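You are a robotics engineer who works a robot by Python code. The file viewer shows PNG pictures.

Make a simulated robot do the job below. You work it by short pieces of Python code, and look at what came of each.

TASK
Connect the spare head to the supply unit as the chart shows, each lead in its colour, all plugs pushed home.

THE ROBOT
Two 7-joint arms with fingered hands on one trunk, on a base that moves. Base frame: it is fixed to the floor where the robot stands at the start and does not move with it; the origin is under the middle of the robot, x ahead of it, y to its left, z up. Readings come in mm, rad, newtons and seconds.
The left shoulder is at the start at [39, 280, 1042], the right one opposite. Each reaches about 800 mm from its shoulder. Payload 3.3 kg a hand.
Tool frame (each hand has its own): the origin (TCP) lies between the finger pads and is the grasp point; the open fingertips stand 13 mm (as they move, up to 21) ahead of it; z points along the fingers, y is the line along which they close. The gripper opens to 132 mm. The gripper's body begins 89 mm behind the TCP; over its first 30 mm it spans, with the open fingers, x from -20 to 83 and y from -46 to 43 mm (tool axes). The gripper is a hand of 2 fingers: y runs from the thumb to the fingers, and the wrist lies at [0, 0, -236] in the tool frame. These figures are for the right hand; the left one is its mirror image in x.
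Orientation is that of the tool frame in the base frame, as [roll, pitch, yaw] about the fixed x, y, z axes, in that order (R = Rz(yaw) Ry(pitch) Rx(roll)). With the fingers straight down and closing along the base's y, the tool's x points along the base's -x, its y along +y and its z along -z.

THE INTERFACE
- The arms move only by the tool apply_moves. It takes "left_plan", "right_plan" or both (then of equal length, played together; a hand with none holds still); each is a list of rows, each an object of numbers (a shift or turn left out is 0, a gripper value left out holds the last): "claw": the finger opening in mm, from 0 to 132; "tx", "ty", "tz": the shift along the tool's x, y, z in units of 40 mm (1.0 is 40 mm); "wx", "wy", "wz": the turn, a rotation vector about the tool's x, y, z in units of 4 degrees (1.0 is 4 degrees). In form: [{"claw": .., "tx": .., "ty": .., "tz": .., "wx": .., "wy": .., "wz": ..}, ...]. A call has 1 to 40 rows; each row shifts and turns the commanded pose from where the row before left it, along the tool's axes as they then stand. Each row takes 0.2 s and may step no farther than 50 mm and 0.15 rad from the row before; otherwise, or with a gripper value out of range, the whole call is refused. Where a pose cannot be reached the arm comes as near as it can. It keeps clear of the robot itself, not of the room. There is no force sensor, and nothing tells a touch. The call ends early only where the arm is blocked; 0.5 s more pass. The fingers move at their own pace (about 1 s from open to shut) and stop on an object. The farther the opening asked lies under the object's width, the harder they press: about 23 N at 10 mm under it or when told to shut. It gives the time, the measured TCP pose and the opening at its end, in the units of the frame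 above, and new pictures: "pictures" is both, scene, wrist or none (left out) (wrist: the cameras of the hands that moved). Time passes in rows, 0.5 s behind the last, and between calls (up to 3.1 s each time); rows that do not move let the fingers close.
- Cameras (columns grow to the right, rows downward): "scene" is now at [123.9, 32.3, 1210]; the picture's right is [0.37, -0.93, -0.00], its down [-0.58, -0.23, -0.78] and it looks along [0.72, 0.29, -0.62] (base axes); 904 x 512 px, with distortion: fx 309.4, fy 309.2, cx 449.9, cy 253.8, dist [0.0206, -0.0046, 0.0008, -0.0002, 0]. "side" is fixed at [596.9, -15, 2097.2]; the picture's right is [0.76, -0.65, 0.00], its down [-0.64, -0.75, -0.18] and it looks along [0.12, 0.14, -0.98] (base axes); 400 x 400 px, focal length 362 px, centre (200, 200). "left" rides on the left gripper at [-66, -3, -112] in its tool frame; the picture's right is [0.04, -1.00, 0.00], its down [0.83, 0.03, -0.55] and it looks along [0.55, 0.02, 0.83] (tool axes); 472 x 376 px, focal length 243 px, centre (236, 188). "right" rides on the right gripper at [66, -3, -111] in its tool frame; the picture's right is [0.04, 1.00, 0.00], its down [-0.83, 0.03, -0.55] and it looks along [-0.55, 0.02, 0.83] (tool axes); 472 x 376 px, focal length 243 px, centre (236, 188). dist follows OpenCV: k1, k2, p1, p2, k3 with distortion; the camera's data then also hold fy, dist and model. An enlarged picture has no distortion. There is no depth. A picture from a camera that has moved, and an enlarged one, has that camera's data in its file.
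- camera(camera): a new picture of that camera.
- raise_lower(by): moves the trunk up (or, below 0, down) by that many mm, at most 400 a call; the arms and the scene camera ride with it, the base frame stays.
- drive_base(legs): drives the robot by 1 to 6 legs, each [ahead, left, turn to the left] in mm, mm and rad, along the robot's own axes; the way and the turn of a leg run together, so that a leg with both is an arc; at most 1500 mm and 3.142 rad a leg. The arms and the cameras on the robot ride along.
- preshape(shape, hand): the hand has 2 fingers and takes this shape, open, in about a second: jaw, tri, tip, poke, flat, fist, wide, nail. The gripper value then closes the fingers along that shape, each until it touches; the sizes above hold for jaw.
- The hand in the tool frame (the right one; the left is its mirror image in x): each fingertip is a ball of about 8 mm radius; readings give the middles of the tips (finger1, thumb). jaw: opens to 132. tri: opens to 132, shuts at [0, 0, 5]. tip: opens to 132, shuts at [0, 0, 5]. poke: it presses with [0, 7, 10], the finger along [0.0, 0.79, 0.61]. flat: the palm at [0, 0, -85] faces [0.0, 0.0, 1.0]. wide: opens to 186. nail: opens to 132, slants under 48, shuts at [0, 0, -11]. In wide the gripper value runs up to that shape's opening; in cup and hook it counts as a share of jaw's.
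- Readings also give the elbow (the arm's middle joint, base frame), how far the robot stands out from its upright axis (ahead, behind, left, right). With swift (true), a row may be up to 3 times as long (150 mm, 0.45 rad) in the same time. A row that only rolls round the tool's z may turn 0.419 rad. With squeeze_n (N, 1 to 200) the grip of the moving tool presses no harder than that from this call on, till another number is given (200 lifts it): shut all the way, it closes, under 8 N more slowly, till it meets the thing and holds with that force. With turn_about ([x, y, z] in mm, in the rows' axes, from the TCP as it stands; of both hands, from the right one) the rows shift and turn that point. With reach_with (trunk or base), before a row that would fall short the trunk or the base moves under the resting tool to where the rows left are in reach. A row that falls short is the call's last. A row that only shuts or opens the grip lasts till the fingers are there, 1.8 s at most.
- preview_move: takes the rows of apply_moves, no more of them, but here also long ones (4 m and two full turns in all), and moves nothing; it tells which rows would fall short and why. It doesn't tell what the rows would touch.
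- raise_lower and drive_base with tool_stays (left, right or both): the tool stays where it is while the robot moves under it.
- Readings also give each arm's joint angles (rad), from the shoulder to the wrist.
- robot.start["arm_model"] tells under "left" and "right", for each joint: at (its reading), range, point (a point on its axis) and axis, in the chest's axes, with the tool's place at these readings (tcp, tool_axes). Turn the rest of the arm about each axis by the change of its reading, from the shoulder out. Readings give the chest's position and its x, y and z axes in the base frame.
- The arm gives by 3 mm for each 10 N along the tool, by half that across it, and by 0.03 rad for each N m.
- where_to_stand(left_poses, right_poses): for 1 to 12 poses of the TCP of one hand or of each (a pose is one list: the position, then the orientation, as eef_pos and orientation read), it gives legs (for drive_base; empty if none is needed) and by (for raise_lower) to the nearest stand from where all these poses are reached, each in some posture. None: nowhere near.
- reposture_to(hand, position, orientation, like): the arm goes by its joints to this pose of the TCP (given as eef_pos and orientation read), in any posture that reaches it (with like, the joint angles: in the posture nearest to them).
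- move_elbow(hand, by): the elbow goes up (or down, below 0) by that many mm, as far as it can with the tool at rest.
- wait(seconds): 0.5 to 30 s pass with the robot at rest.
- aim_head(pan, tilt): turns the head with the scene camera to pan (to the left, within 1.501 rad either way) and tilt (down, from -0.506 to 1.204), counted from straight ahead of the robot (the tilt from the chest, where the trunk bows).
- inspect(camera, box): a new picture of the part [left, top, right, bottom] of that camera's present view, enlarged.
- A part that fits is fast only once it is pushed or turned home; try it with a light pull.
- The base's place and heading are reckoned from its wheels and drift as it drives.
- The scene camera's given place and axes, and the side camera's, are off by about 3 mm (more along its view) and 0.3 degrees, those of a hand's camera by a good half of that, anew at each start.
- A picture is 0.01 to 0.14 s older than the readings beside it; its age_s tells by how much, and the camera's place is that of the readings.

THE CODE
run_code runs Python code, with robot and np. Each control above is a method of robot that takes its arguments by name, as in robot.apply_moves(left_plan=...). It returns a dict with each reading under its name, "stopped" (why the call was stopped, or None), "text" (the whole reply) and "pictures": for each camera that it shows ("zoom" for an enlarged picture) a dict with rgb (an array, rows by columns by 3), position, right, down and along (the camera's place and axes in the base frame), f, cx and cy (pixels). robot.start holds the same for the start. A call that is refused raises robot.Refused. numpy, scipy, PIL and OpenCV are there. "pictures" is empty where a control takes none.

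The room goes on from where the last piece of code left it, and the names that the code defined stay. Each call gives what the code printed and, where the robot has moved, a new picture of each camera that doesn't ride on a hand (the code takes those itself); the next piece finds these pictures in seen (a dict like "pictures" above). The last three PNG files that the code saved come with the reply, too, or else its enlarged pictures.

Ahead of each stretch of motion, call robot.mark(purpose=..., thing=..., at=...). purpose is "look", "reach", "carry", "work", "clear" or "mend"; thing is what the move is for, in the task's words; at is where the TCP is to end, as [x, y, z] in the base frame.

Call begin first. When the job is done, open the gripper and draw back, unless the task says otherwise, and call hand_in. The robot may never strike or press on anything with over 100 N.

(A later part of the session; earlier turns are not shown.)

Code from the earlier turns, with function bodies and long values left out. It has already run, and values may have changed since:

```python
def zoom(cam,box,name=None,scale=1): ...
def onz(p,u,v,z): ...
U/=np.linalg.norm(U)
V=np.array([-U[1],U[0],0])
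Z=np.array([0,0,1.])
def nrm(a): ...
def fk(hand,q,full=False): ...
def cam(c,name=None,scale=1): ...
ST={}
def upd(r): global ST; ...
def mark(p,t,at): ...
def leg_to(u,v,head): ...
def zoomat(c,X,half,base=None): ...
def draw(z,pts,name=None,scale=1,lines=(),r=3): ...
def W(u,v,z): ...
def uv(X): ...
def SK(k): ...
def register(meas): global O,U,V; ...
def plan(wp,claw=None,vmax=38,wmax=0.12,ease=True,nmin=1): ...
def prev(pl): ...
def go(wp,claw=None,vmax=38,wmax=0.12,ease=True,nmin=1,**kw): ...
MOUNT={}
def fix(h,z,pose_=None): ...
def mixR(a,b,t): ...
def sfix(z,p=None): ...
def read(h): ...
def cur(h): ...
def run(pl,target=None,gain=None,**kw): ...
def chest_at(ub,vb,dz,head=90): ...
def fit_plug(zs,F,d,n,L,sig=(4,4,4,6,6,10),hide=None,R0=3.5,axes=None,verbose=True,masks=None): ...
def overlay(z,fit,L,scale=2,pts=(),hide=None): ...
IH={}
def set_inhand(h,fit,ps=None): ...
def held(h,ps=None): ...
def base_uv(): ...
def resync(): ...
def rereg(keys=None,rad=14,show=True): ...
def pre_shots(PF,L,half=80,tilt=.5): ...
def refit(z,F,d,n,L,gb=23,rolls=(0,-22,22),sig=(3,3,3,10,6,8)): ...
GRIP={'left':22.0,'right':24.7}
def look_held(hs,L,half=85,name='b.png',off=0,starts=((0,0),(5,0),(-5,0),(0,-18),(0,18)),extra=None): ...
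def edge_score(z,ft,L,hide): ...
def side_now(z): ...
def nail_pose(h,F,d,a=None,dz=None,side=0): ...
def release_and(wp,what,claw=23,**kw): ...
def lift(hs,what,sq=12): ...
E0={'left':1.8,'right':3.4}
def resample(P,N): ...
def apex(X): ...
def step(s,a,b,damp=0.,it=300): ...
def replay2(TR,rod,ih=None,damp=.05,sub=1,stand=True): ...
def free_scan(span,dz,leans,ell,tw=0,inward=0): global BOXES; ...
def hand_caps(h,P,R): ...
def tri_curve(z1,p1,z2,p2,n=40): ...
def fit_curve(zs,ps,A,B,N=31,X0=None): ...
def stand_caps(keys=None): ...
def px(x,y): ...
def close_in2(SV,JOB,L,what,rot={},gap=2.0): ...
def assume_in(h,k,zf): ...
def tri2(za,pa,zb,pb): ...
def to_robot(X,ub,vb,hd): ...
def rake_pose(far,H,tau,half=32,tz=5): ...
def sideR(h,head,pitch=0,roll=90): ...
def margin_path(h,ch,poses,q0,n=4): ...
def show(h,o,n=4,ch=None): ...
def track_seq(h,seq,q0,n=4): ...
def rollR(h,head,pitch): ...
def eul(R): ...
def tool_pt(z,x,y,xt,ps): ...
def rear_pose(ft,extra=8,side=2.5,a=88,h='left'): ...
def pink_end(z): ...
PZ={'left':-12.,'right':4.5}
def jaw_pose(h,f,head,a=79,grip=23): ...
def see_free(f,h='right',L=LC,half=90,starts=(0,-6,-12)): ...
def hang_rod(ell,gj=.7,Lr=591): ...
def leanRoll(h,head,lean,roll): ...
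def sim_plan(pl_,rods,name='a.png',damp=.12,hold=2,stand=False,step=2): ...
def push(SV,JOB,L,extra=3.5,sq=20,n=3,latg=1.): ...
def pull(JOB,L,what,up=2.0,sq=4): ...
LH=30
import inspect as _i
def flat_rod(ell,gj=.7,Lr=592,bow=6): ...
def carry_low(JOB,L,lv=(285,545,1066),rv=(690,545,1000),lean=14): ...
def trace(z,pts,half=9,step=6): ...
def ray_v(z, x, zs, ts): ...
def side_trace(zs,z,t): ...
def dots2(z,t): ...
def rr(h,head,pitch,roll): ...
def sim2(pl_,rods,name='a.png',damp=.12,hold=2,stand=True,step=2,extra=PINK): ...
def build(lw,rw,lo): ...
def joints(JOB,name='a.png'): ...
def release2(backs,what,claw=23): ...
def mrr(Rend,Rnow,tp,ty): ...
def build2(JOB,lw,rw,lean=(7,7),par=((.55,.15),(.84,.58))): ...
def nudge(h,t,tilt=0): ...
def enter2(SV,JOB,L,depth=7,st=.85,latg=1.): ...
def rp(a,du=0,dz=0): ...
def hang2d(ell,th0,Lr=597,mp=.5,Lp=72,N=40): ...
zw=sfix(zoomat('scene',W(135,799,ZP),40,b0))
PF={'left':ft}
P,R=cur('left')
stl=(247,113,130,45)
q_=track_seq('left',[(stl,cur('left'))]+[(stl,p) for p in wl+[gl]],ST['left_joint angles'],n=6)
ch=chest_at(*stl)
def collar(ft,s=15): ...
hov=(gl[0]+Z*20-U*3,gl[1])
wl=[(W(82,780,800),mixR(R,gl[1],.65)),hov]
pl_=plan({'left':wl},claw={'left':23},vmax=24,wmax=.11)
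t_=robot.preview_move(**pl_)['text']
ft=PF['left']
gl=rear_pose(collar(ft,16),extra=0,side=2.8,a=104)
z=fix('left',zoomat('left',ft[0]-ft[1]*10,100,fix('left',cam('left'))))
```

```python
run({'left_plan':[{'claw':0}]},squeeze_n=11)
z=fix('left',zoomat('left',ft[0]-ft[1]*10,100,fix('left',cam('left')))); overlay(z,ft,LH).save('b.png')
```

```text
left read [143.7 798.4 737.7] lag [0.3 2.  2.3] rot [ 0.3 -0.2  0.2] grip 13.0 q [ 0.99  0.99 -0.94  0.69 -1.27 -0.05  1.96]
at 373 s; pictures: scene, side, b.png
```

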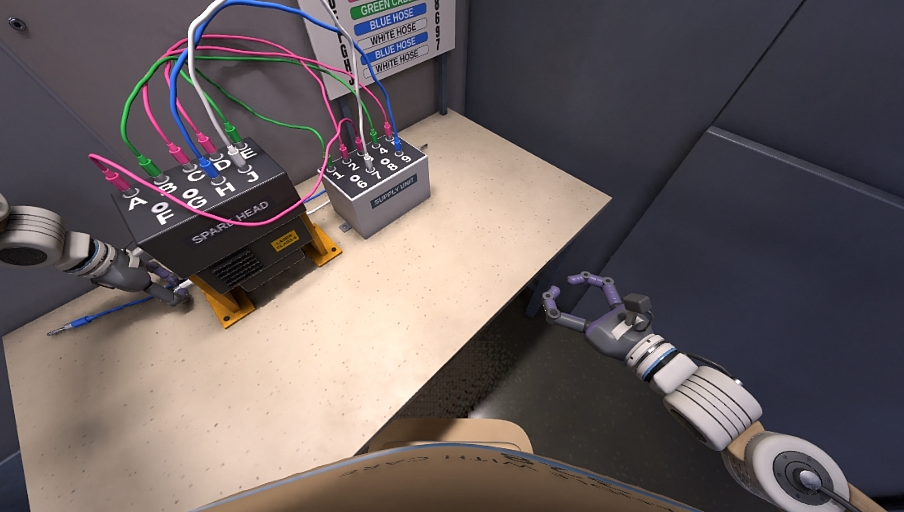

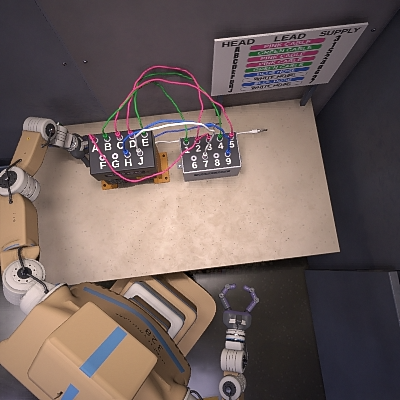

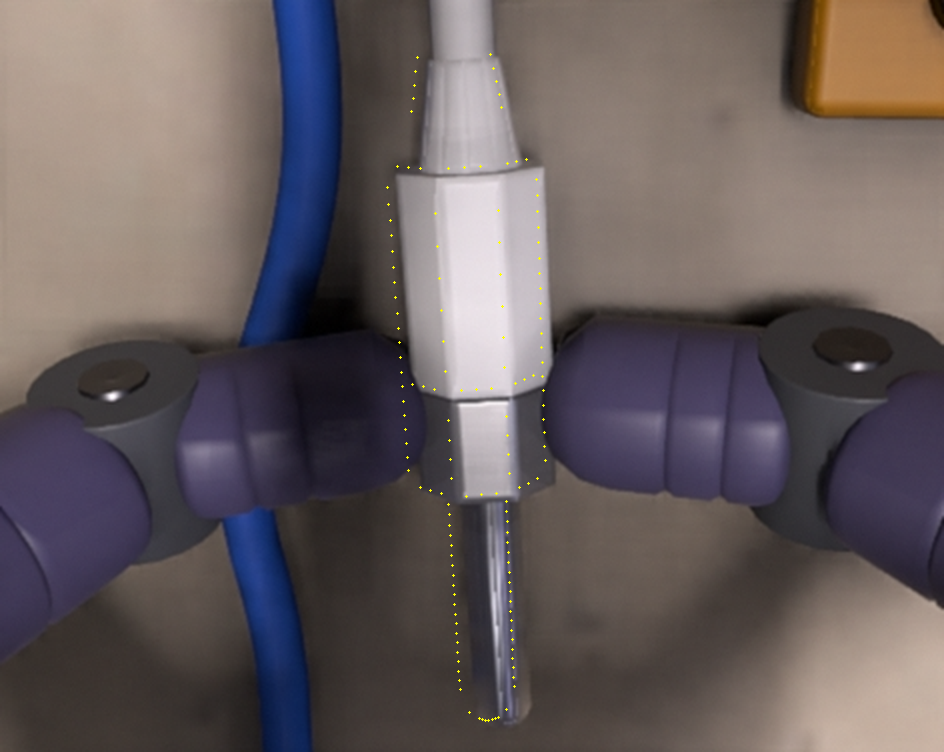

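```python
P,R=cur('left'); end=W(44,789,P[2]+1.5)
mark('carry','white hose',end)
pl_=plan({'left':[(P+Z*9-U*4,R),(W(95,792,P[2]+10),R),(W(50,789,P[2]+7),R),(end,R)]},vmax=20)
t_=robot.preview_move(**pl_)['text']; print(t_[:100])
run(pl_,squeeze_n=8,gain=0)
z=fix('left',zoomat('left',cur('left')[0]+Z*10+U*5,110,fix('left',cam('left')))); overlay(z,held('left',cur('left')),LH).save('b.png')
```

```text
every row is in reach
left fingertips at the last pose, as now bent (base frame): [[462.0, 648.0, 74
left read [ 44.4 788.  738. ] lag [ 0.4 -1.   1.1] rot [-0.1 -0.1  0. ] grip 11.5 q [ 0.81  1.18 -0.88  0.73 -1.26  0.1   1.84]
at 375 s; pictures: scene, side, b.png
```

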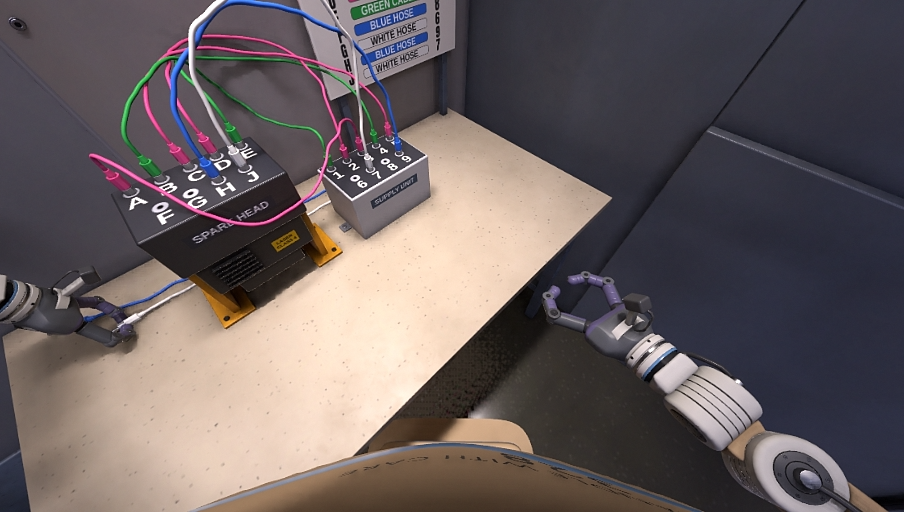

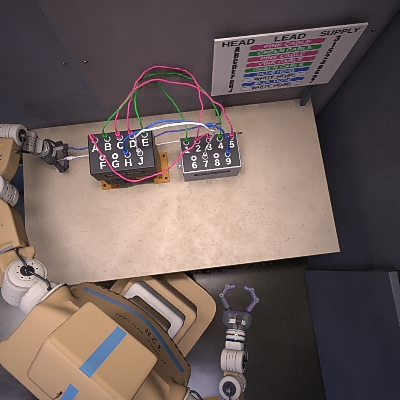

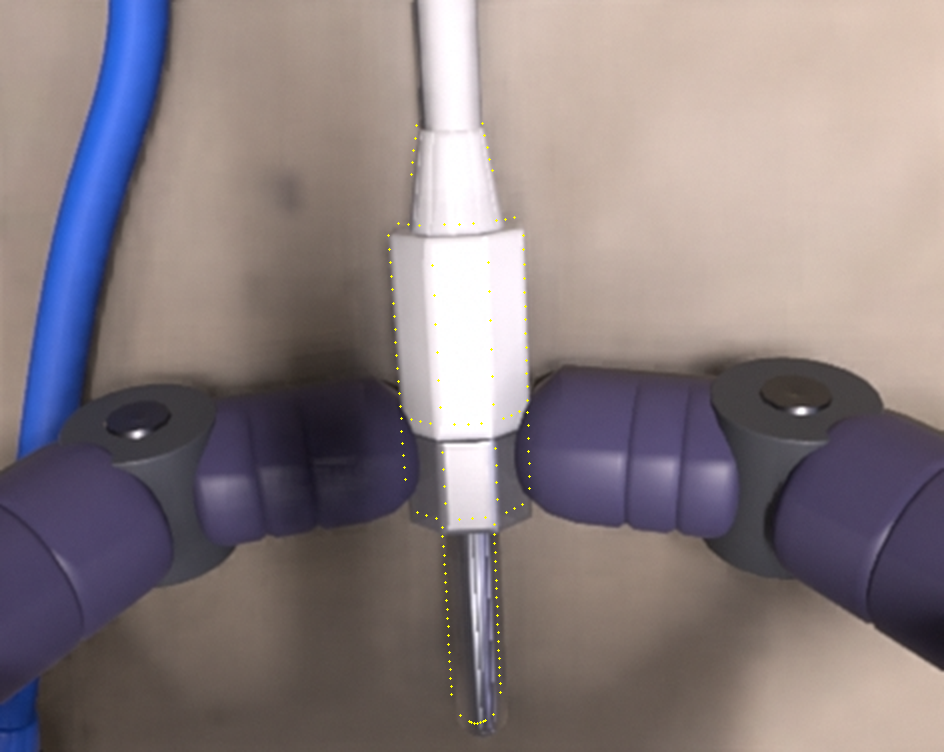

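```python
F,d,n=held('left',cur('left')); d=nrm(d-Z*d[2]); F=F+d*1.2; F[2]=746.0
ft=fit_plug([z],F,d,Z,LH,sig=(3,3,1,.5,4,4),R0=2.5,hide=(0,16)); print(uv(ft[0]),np.degrees(np.arctan2(ft[1]@V,ft[1]@U)))
gl=nail_pose('left',ft[0],nrm(ft[1]-Z*ft[1][2]),a=86); P,R=cur('left')
pl_=release_and({'left':[((P+gl[0])/2+Z*4,mixR(R,gl[1],.5)),(gl[0]+Z*6,gl[1])]},'white hose',claw=22,vmax=12,wmax=.08)
t_=robot.preview_move(**pl_)['text']; print(t_[:100])
mark('reach','white hose',gl[0]); run(pl_,squeeze_n=200)
PF={'left':ft}; zz=pre_shots(PF,LH,half=95)
```

```text
fit dp [ 0.1 -0.   0.5 -0.2 -0.9 -6. ] n [120] rms 0.55
[ 32.97 790.12 746.6 ] -178.33152844544026
every row is in reach
left fingertips at the last pose, as now bent (base frame): [[477.0, 642.0, 75
left read [ 56.  790.6 740.1] lag [ 0.9 -0.6 -1.3] rot [ 0.  -0.1  0.2] grip 22.4 q [ 1.04  1.02 -1.02  0.69 -1.4  -0.28  1.96]
fit dp [ 0.8  0.9  2.8 -0.6  1.2  5.2] n [153] rms 0.54
fit dp [ 0.1  0.  -0.1 -0.2 -0.   0.3] n [156] rms 0.46
left face [ 32.16 788.46 749.49] ang -177.1 n [ 0.02 -0.01  1.  ]
at 377 s; pictures: scene, side, b.png
```

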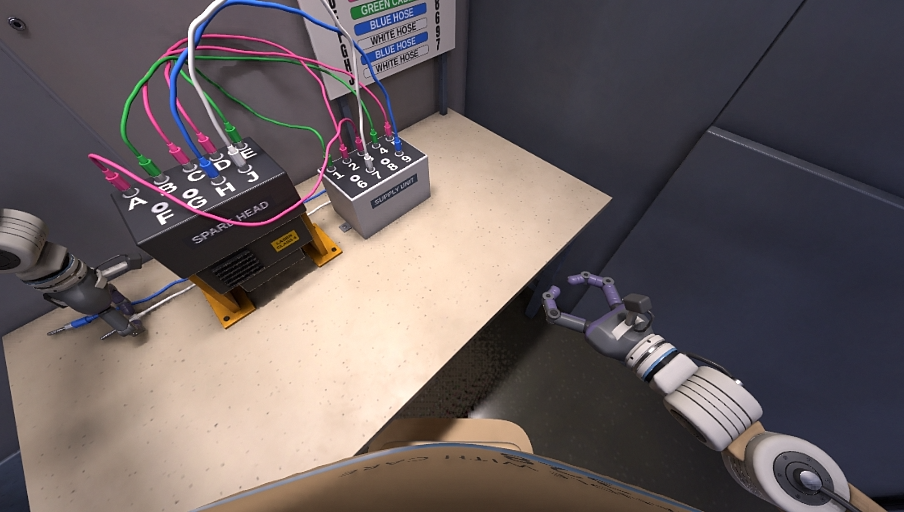

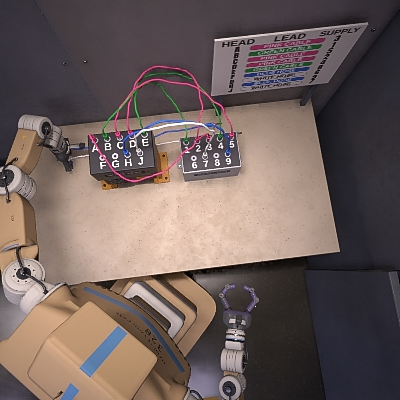

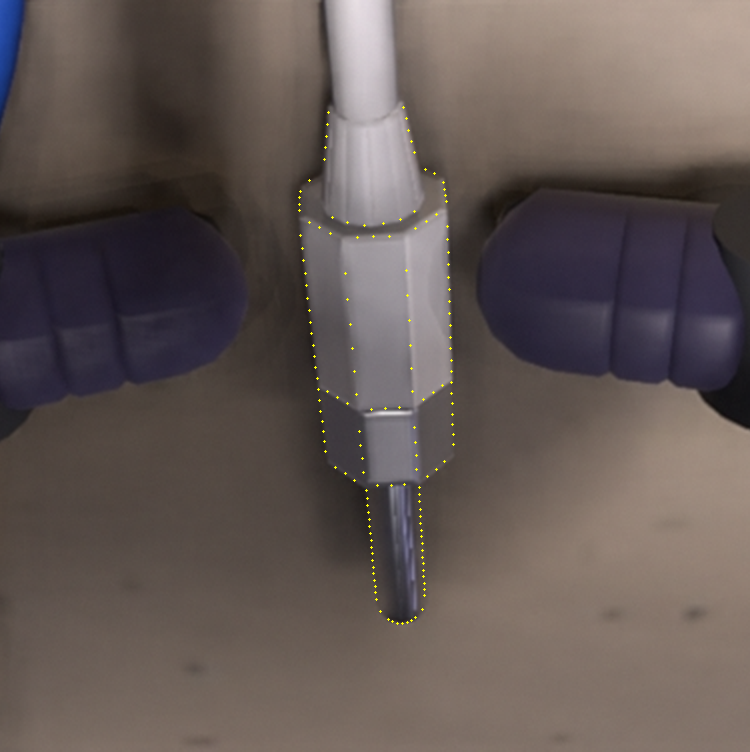

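```python
F,d,n=PF['left']; c=zz['left']['position']; F=F+(F-c)*((747.0-F[2])/(F[2]-c[2])); PF['left']=(F,nrm(d-Z*d[2]),n); print(uv(F))
gl=nail_pose('left',*PF['left'][:2],a=86); gl=(gl[0]+U*1.0,gl[1])
mark('reach','white hose',gl[0]); go({'left':[gl]},vmax=6,nmin=2)
set_inhand('left',PF['left'],read('left')); GRIP['left']=(IH['left'][0]-np.array([0,0,-12.]))@IH['left'][1]
run({'left_plan':[{'claw':0}]},squeeze_n=6)
if ST['left_grip_width']<14.8 and ST['left_grip_width']>8:
    lift(['left'],'white hose',sq=14)
look_held(['left'],LH)
```

```text
[ 29.74 788.41 747.  ]
left read [ 54.1 790.3 736.1] lag [1.2 0.2 0.3] rot [-0.1 -0.2 -0.2] grip 22.8 q [ 1.03  1.01 -1.02  0.67 -1.39 -0.28  1.96]
left in hand: face [25.1 -0.8 -9.2] a 86.2 yaw -0.2 | grip 25.2 behind face, e 1.5
left read [ 53.7 790.5 736.5] lag [0.9 0.5 0.7] rot [ 0.1 -0.1 -0.1] grip 13.7 q [ 1.03  1.01 -1.02  0.67 -1.39 -0.28  1.97]
left read [ 55.5 791.8 757.6] lag [ 0.7  1.7 -0.2] rot [-0.1 -0.1 -0. ] grip 11.5 q [ 1.06  1.04 -1.    0.73 -1.46 -0.3   2.  ]
left read [ 55.6 791.7 757.5] lag [ 0.5  1.1 -0.3] rot [-0.1 -0.1 -0. ] grip 10.0 q [ 1.06  1.04 -1.    0.73 -1.46 -0.3   2.  ]
left in hand: face [ 21.5  -0.3 -10.5] a 88.8 yaw 0.0 | grip 21.5 behind face, e 1.1
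   scores [0.69, 0.69, 0.61, 0.68, 0.68] roll -1  world tilt (u,v) [-57.2  -2.8]
at 381 s; pictures: scene, side, b.png
```

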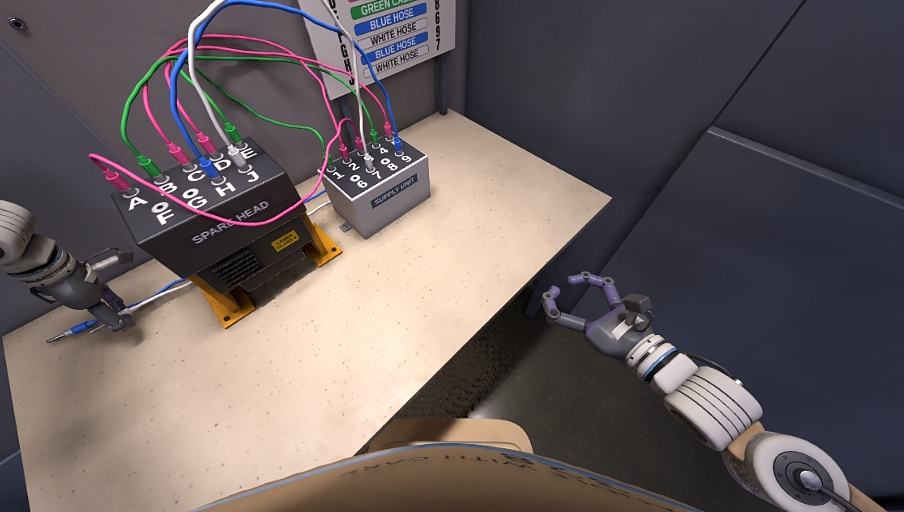

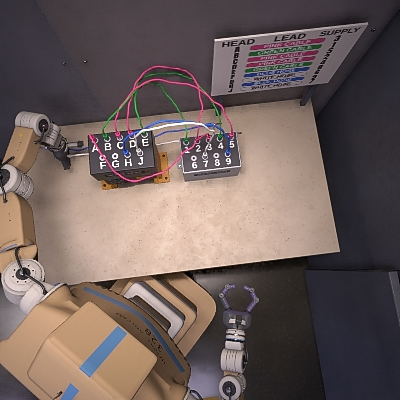

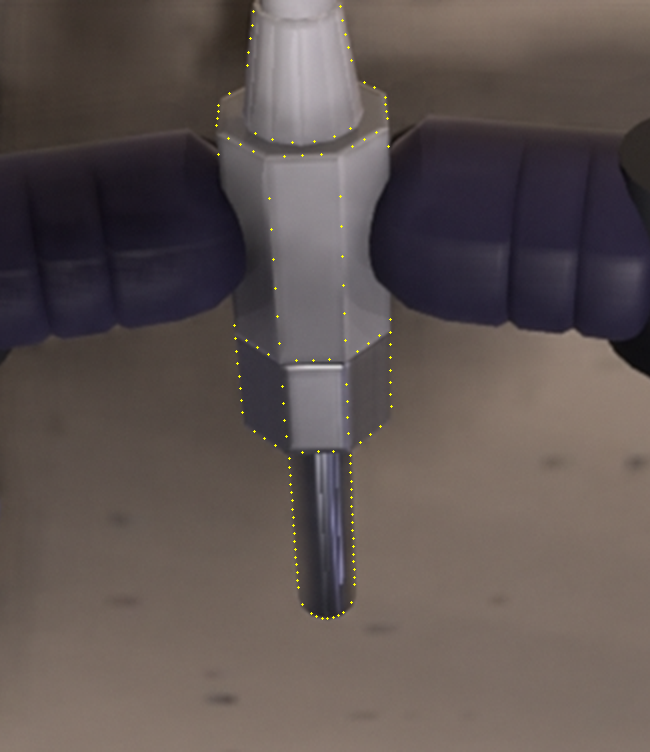

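```python
out1=(W(5,790,825),rollR('left',96,60)); out2=(W(-45,800,945),rollR('left',95,26)); out3=(out2[0]+Z*88,out2[1])
pl_=plan({'left':[out1,out2]},vmax=30,wmax=.115); prev(pl_)
s1=(247,113,218,45); sF=(320,126,218,90)
track_seq('left',[(stl,cur('left')),(stl,out1),(stl,out2),(s1,out3),(sF,out3),(sF,(W(-70,805,1200),rollR('left',95,10))),(sF,(W(-70,805,1410),rollR('left',90,-15)))],ST['left_joint angles'],n=6)
```

```text
rows 12 | every row is in reach
left fingertips at the last pose, as now bent (base frame): [[385.0, 685.0, 960.0], [380.0, 675.0, 938.0]]
   0 [ 55. 791. 758.] [ 1.45  1.07 -1.89  0.9  -1.19  0.17  2.28] m 0.09 e 0.1 elbow [   9.  615. 1136.]
   1 [  5. 790. 825.] [ 1.56  1.67 -1.86  1.84 -0.93 -0.53  2.52] m 0.32 e 0.0 elbow [-140.  536. 1165.]
   2 [-45. 800. 945.] [ 1.54  2.1  -2.06  2.21  0.11 -0.93  1.7 ] m 0.30 e 0.0 elbow [-207.  428. 1170.]
   3 [ -45.  800. 1033.] [ 1.46  2.06 -2.03  2.2   0.11 -0.94  1.73] m 0.30 e 0.0 elbow [-208.  434. 1264.]
   4 [ -45.  800. 1033.] [ 1.52  0.79 -1.84  1.41 -0.25 -0.62  1.94] m 0.38 e 0.0 elbow [-148.  371. 1238.]
   5 [ -70.  805. 1200.] [ 1.72  0.94 -1.78  1.57 -0.18 -0.68  1.81] m 0.73 e 0.0 elbow [-180.  340. 1280.]
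   6 [ -70.  805. 1410.] [ 1.87  0.95 -1.72  1.48  0.12 -0.53  1.6 ] m 0.79 e 0.0 elbow [-181.  333. 1311.]
at 381 s; pictures: scene, side
```

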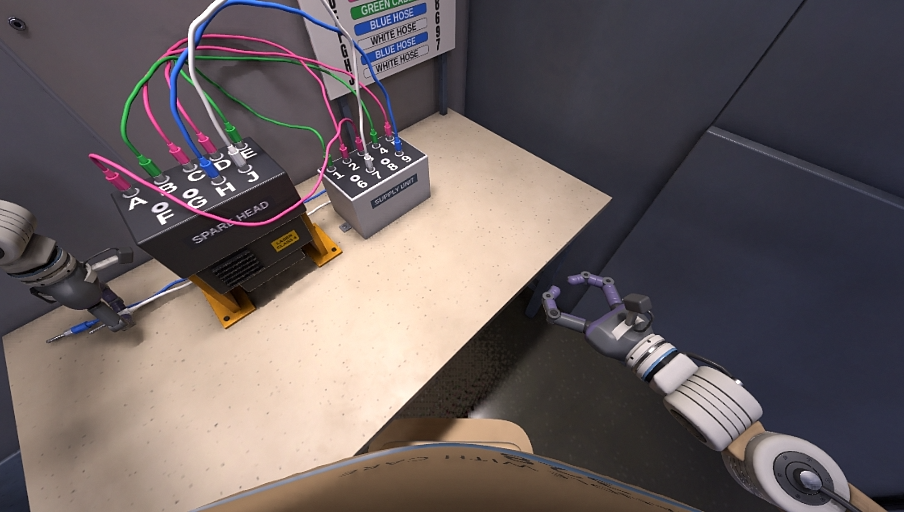

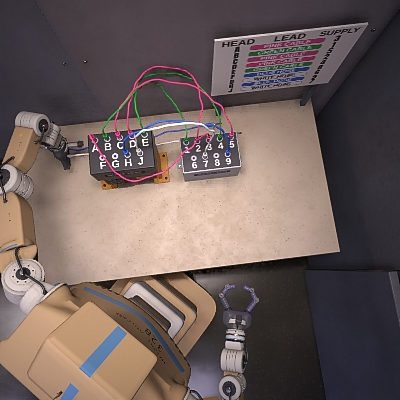

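```python
mark('carry','white hose',SK('G')+Z*22)
run(pl_)
if not ST.get('stopped') and ST['left_grip_width']>7:
    upd(robot.raise_lower(by=88)); print(uv(read('left')[0]),ST['left_grip_width'])
    upd(robot.drive_base(legs=[leg_to(320,126,90)],tool_stays='left')); resync(); print(base_uv(),ST['left_joint angles'],uv(read('left')[0]),ST['left_grip_width'],ST['chest position'])
    b0=sfix(cam('scene')); draw(b0,[SK(k) for k in 'FG68'],'a.png',scale=2)
```

```text
left read [-43.3 796.5 945. ] lag [ 1.7 -3.5  0. ] rot [-0.  -0.1  0.2] grip 9.5 q [ 0.61  2.   -1.58  2.24  0.48 -0.98  1.89]
[ -44.    798.53 1031.4 ] 9.5
(array([321.55, 127.94]), np.float64(92.11396943337392)) [1.04, 0.782, -1.068, 1.447, -0.319, -0.75, 1.449] [ -68.55  784.6  1032.7 ] 9.0 [342.6, -67.4, 1260.4]
at 393 s; pictures: scene, side, a.png
```

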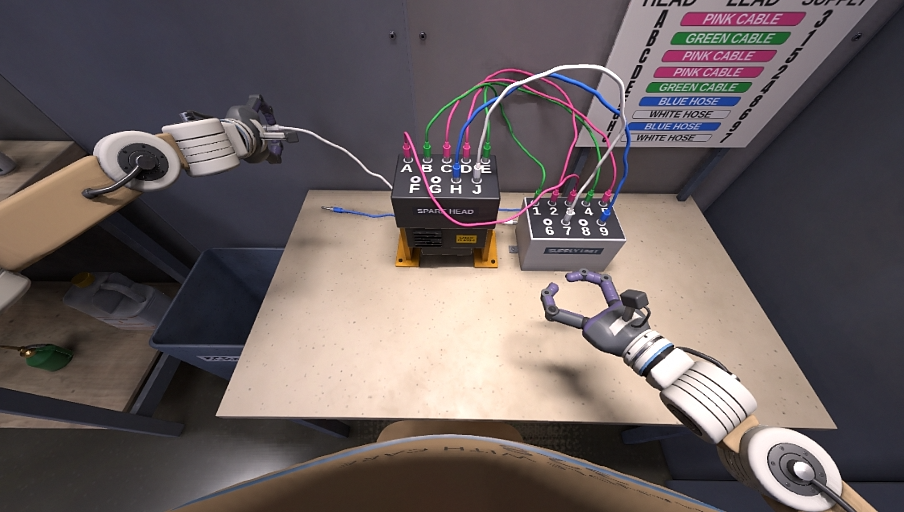

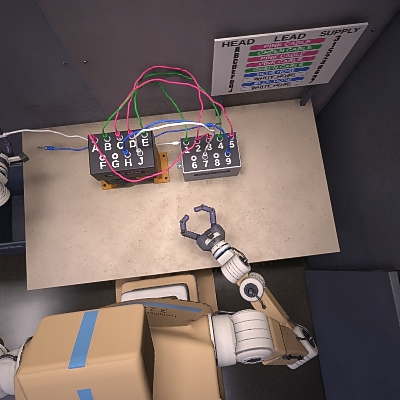

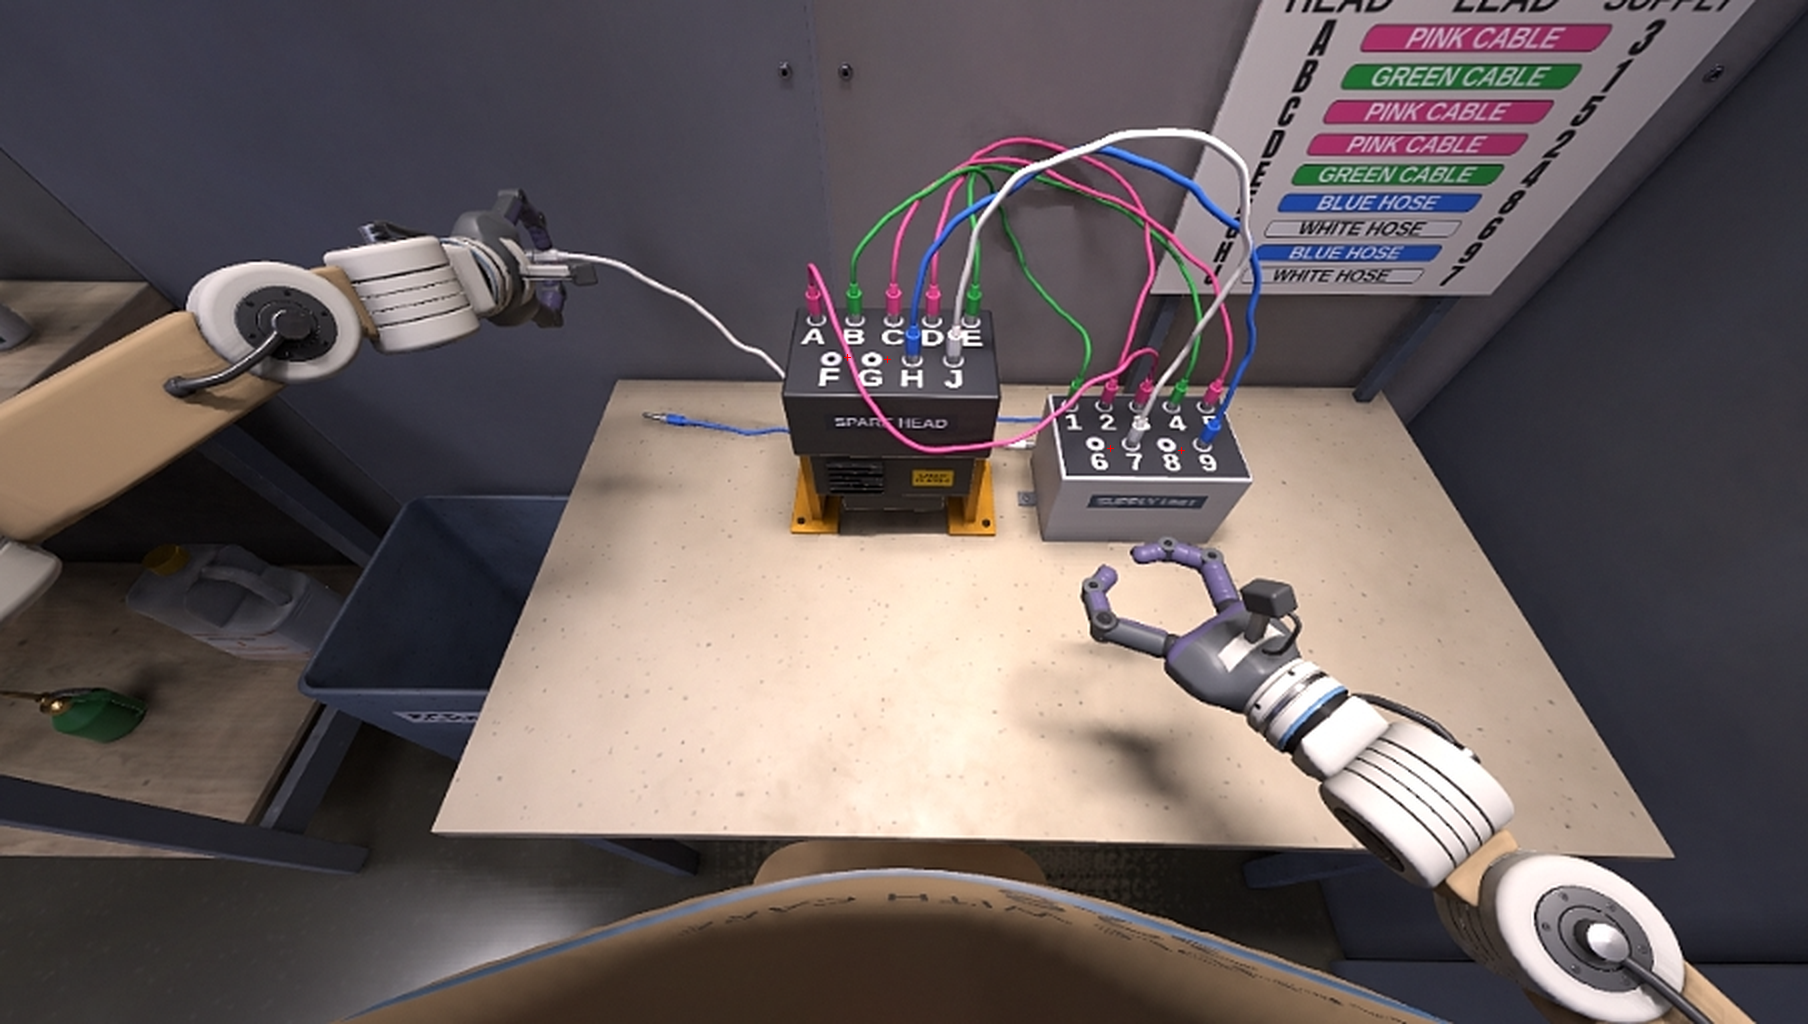

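```python
register({k:onz(b0,(x+.5)/2-.5,(y+.5)/2-.5,SK(k)[2]) for k,(x,y) in dict(F=(831,358),G=(872,358),**{'6':(1094,443),'8':(1166,444)}).items()})
rereg(keys=list('FG68'),rad=6); print(uv(read('left')[0]))
look_held(['left'],LH)
sF=(*base_uv()[0],218,base_uv()[1])
up1=(W(-70,797,1210),rollR('left',95,8)); up2=(W(-75,795,1412),rollR('left',90,-15))
pl_=plan({'left':[up1,up2]},vmax=30,wmax=.115); prev(pl_)
car=[(W(-50,690,1414),rollR('left',84,-16)),(W(25,615,1412),rollR('left',74,-18)),(W(150,600,1408),rollR('left',64,-20))]
track_seq('left',[(sF,cur('left')),(sF,up1),(sF,up2)]+[(sF,p) for p in car],ST['left_joint angles'],n=6)
zoom('side',[30,100,200,200],'c.png',2)
```

```text
frame [  0.75 -18.92   0.  ] -30.409841514374225 res {'F': [0.0, -0.4], 'G': [0.5, 0.4], '6': [-0.9, -0.0], '8': [0.4, -0.0]}
frame [  1.15 -22.3    0.  ] -30.296101679849507 res {'F': [0.0, -0.0], 'G': [0.0, 0.0], '6': [-0.1, -0.0], '8': [0.0, 0.0]}
base (array([319.82, 128.25]), np.float64(90.39937438907286))
[ -50.45  796.3  1032.7 ]
left in hand: face [25.1  1.3 -8.4] a 84.5 yaw 2.4 | grip 25.4 behind face, e 1.2
   scores [0.54, 0.49, 0.55, 0.56, 0.55] roll 7  world tilt (u,v) [-57.3   0.2]
rows 15 | every row is in reach
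left fingertips at the last pose, as now bent (base frame): [[331.0, 690.0, 1420.0], [334.0, 694.0, 1397.0]]
   0 [ -50.  796. 1033.] [ 1.05  0.78 -1.07  1.42 -0.31 -0.73  1.44] m 1.09 e 0.0 elbow [-149.  346. 1157.]
   1 [ -70.  797. 1210.] [ 1.18  0.92 -0.99  1.62 -0.24 -0.76  1.38] m 0.89 e 0.0 elbow [-178.  332. 1197.]
   2 [ -75.  795. 1412.] [ 1.38  0.9  -0.91  1.53 -0.08 -0.54  1.22] m 0.88 e 0.0 elbow [-176.  344. 1236.]
   3 [ -50.  690. 1414.] [ 1.28  1.21 -0.84  2.02 -0.16 -0.63  1.47] m 0.50 e 0.0 elbow [-226.  269. 1242.]
   4 [  25.  615. 1412.] [ 1.25  1.31 -0.82  2.33 -0.14 -0.69  1.59] m 0.18 e 0.1 elbow [-237.  243. 1247.]
   5 [ 150.  600. 1408.] [ 1.26  0.94 -0.88  2.38 -0.07 -0.87  1.39] m 0.13 e 0.1 elbow [-184.  331. 1216.]
at 393 s; pictures: scene, side, a.png, b.png, c.png
```

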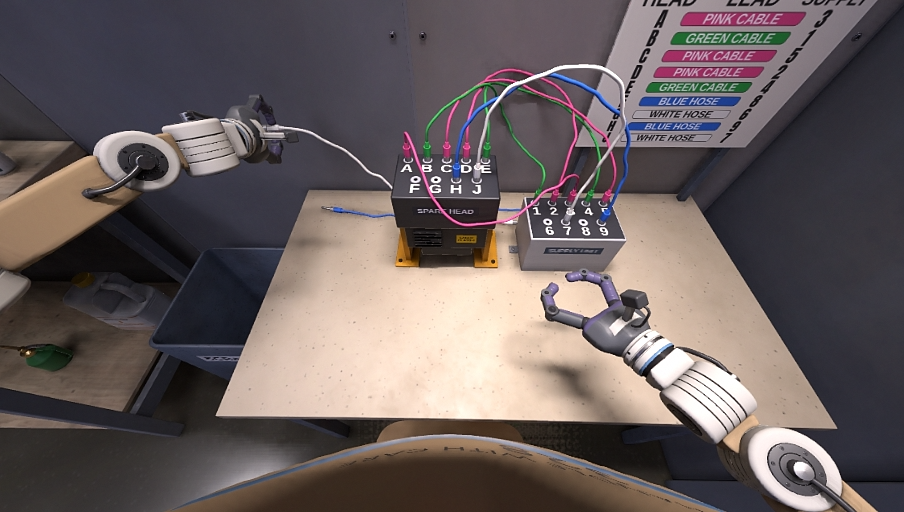

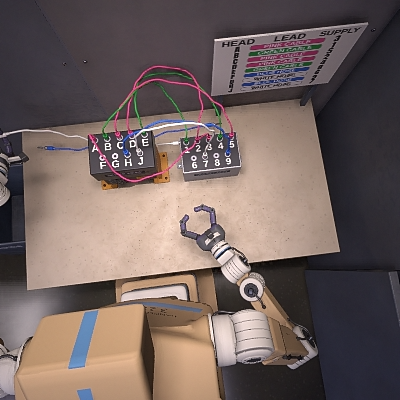

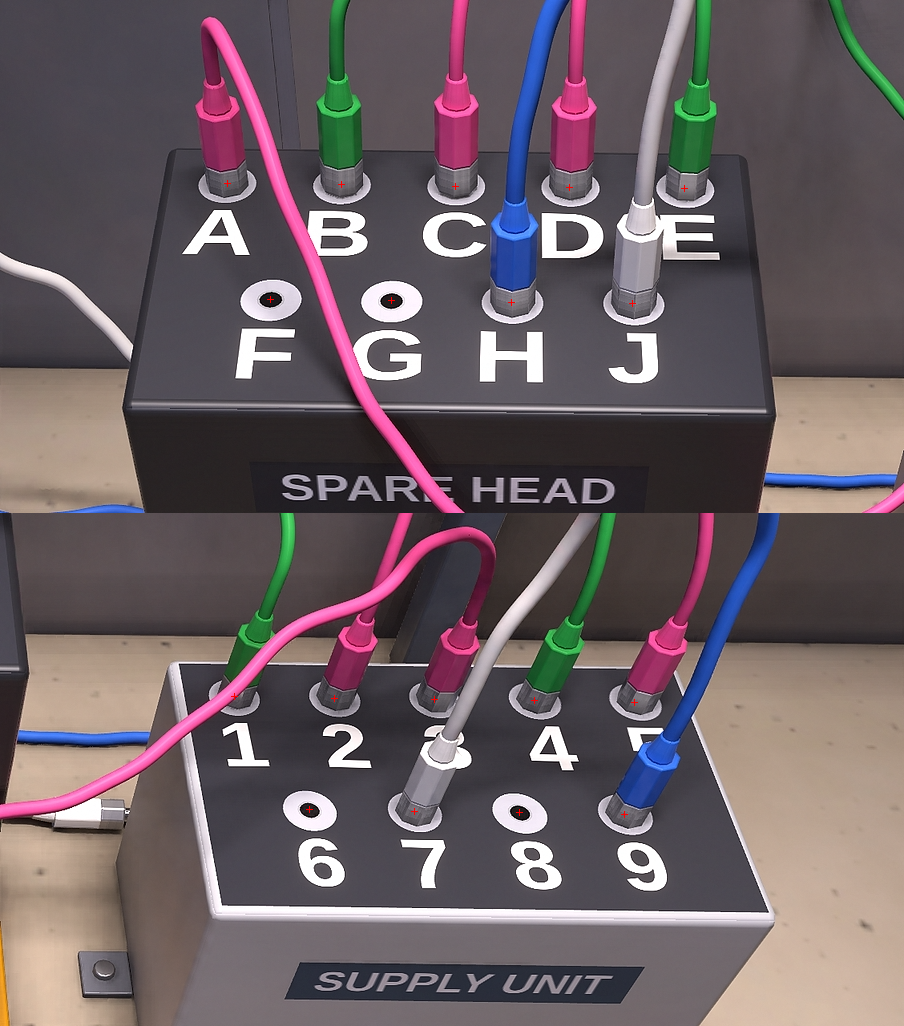

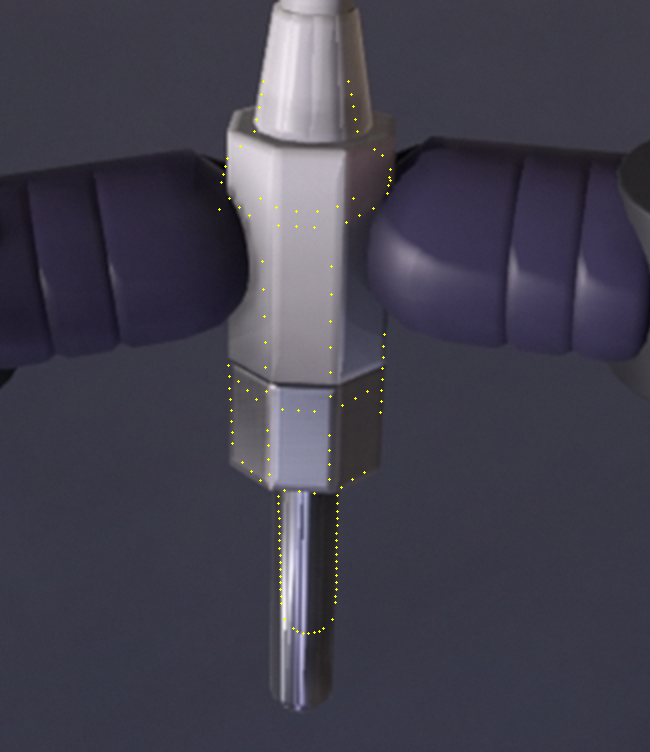

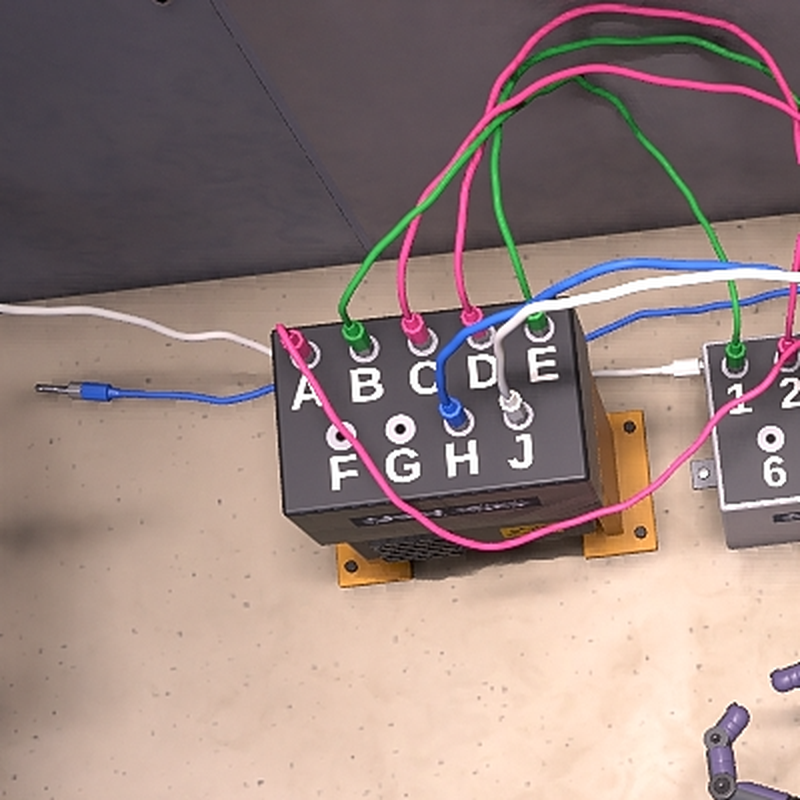

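```python
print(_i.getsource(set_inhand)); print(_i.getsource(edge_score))
def refit(h,L,angs=(80,86,92,98,104,110,116),name='b.png',hide=(13,29)):
    ps=cur(h); P,R=ps; sx=1 if h=='left' else -1; g0=P+R@np.array([0,-.5,PZ[h]+E0[h]]); z=fix(h,zoomat(h,g0+R[:,0]*sx*12,78,fix(h,cam(h)))); c=[]
    for a in angs:
        d=R@np.array([sx*np.sin(np.radians(a)),0,np.cos(np.radians(a))]); n=R@np.array([sx*np.cos(np.radians(a)),0,-np.sin(np.radians(a))])
        for g in (19.5,22.5):
            f=fit_plug([z],g0+d*g,d,n,L,sig=(2,1.5,1,4,3,6),hide=hide,R0=2.2,verbose=False); c.append((edge_score(z,f,L,hide),a,f))
    s,a,f=max(c,key=lambda x:x[0]); print([(x[1],round(x[0],2)) for x in c]); set_inhand(h,f,ps); overlay(z,f,L,hide=hide).save(name)
refit('left',LH)
```

```text
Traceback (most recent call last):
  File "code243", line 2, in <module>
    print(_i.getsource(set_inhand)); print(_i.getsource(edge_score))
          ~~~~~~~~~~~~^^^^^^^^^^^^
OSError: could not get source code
at 393 s; pictures: none, as the robot has not moved
```

```python
def refit(h,L,angs=(80,86,92,98,104,110,116),name='b.png',hide=(13,29)):
    ps=cur(h); P,R=ps; sx=1 if h=='left' else -1; g0=P+R@np.array([0,-.5,PZ[h]+E0[h]]); z=fix(h,zoomat(h,g0+R[:,0]*sx*12,78,fix(h,cam(h)))); c=[]
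    for a in angs:
        d=R@np.array([sx*np.sin(np.radians(a)),0,np.cos(np.radians(a))]); n=R@np.array([sx*np.cos(np.radians(a)),0,-np.sin(np.radians(a))])
        for g in (19.5,22.5):
            f=fit_plug([z],g0+d*g,d,n,L,sig=(2,1.5,1,4,3,6),hide=hide,R0=2.2,verbose=False); c.append((edge_score(z,f,L,hide),a,f))
    s,a,f=max(c,key=lambda x:x[0]); print([(x[1],round(x[0],2)) for x in c]); set_inhand(h,f,ps); overlay(z,f,L,hide=hide).save(name)
print(IH['left'],PZ,E0)
refit('left',LH)
```

```text
(array([25.15,  1.3 , -8.37]), array([0.99, 0.04, 0.1 ]), array([ 0.09,  0.12, -0.99])) {'left': -12.0, 'right': -12.0} {'left': 2.0, 'right': 3.4}
[(80, np.float32(0.46)), (80, np.float32(0.5)), (86, np.float32(0.53)), (86, np.float32(0.35)), (92, np.float32(0.38)), (92, np.float32(0.39)), (98, np.float32(0.39)), (98, np.float32(0.39)), (104, np.float32(0.35)), (104, np.float32(0.35)), (110, np.float32(0.37)), (110, np.float32(0.37)), (116, np.float32(0.55)), (116, np.float32(0.37))]
left in hand: face [ 19.4   1.3 -17.4] a 111.3 yaw 3.7 | grip 20.1 behind face, e 2.1
at 393 s; pictures: b.png
```

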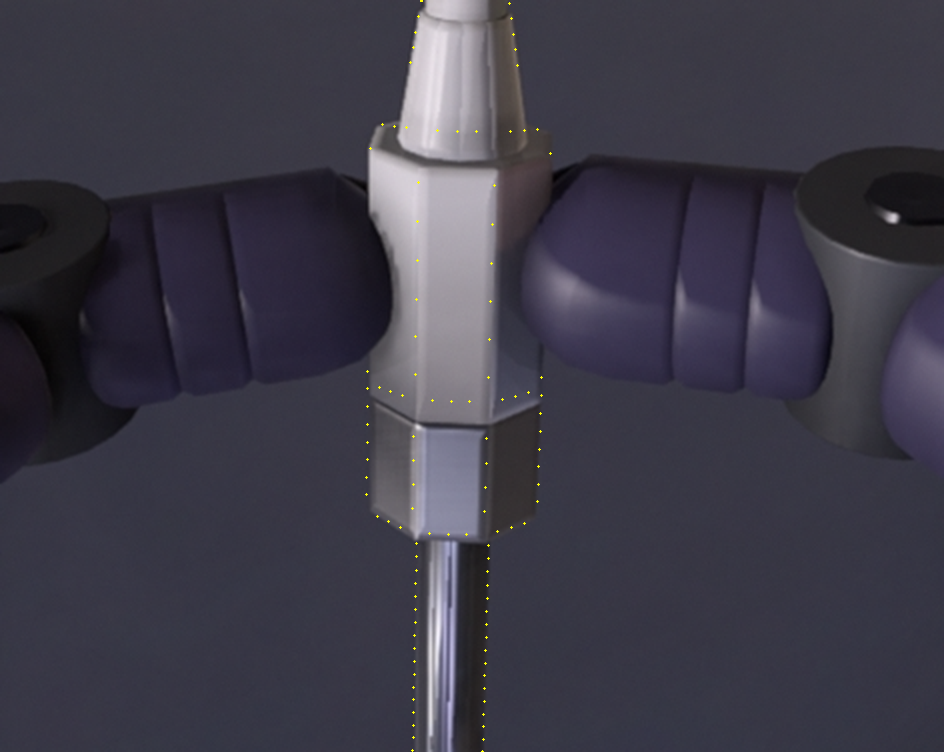

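```python
def refit(h,L,angs=(84,90,96,102,108),yaws=(0,4),name='b.png',hide=(13,29)):
    ps=cur(h); P,R=ps; sx=1 if h=='left' else -1; g0=P+R@np.array([0,-.3,PZ[h]+E0[h]]); z=fix(h,zoomat(h,g0+R[:,0]*sx*18,88,fix(h,cam(h)))); c=[]
    for a in angs:
      for yw in yaws:
        d=nrm(R@np.array([sx*np.sin(np.radians(a)),np.radians(yw),np.cos(np.radians(a))])); n=R@np.array([sx*np.cos(np.radians(a)),0,-np.sin(np.radians(a))])
        f=fit_plug([z],g0+d*21.5,d,n,L,sig=(2,1.5,1.5,4,3,6),hide=hide,R0=2.6,verbose=False); c.append((edge_score(z,f,L,hide),a,f))
    s,a,f=max(c,key=lambda x:x[0]); print([(x[1],round(float(x[0]),2)) for x in c]); set_inhand(h,f,ps); overlay(z,f,L,hide=hide).save(name)
refit('left',LH,angs=(96,100,104,108),yaws=(3.7,))
```

```text
[(96, 0.61), (100, 0.62), (104, 0.62), (108, 0.62)]
left in hand: face [ 21.1   1.2 -14.5] a 100.1 yaw 3.6 | grip 21.2 behind face, e 1.3
at 393 s; pictures: b.png
```

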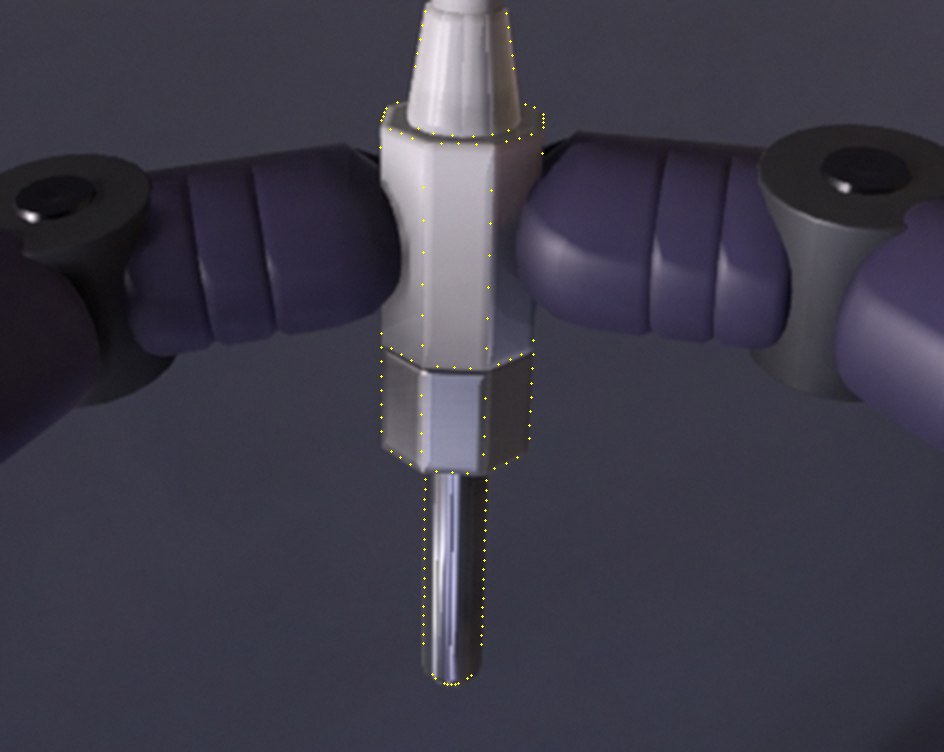

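```python
up2=(W(-75,795,1408),rollR('left',90,-15))
pl_=plan({'left':[up1,up2]},vmax=22,wmax=.1)
mark('carry','white hose',SK('G')+Z*22)
run(pl_)
zA=sfix(zoom('scene',[260,110,440,240],'a.png')); zB=side_now(zoom('side',[0,90,110,200],'b.png',2))
```

```text
left read [ -74.3  794.4 1408.8] lag [ 0.7 -0.6  0.8] rot [-0.1  0.2 -0.2] grip 9.3 q [ 1.35  0.91 -0.9   1.56 -0.08 -0.55  1.22]
at 398 s; pictures: scene, side, a.png, b.png
```

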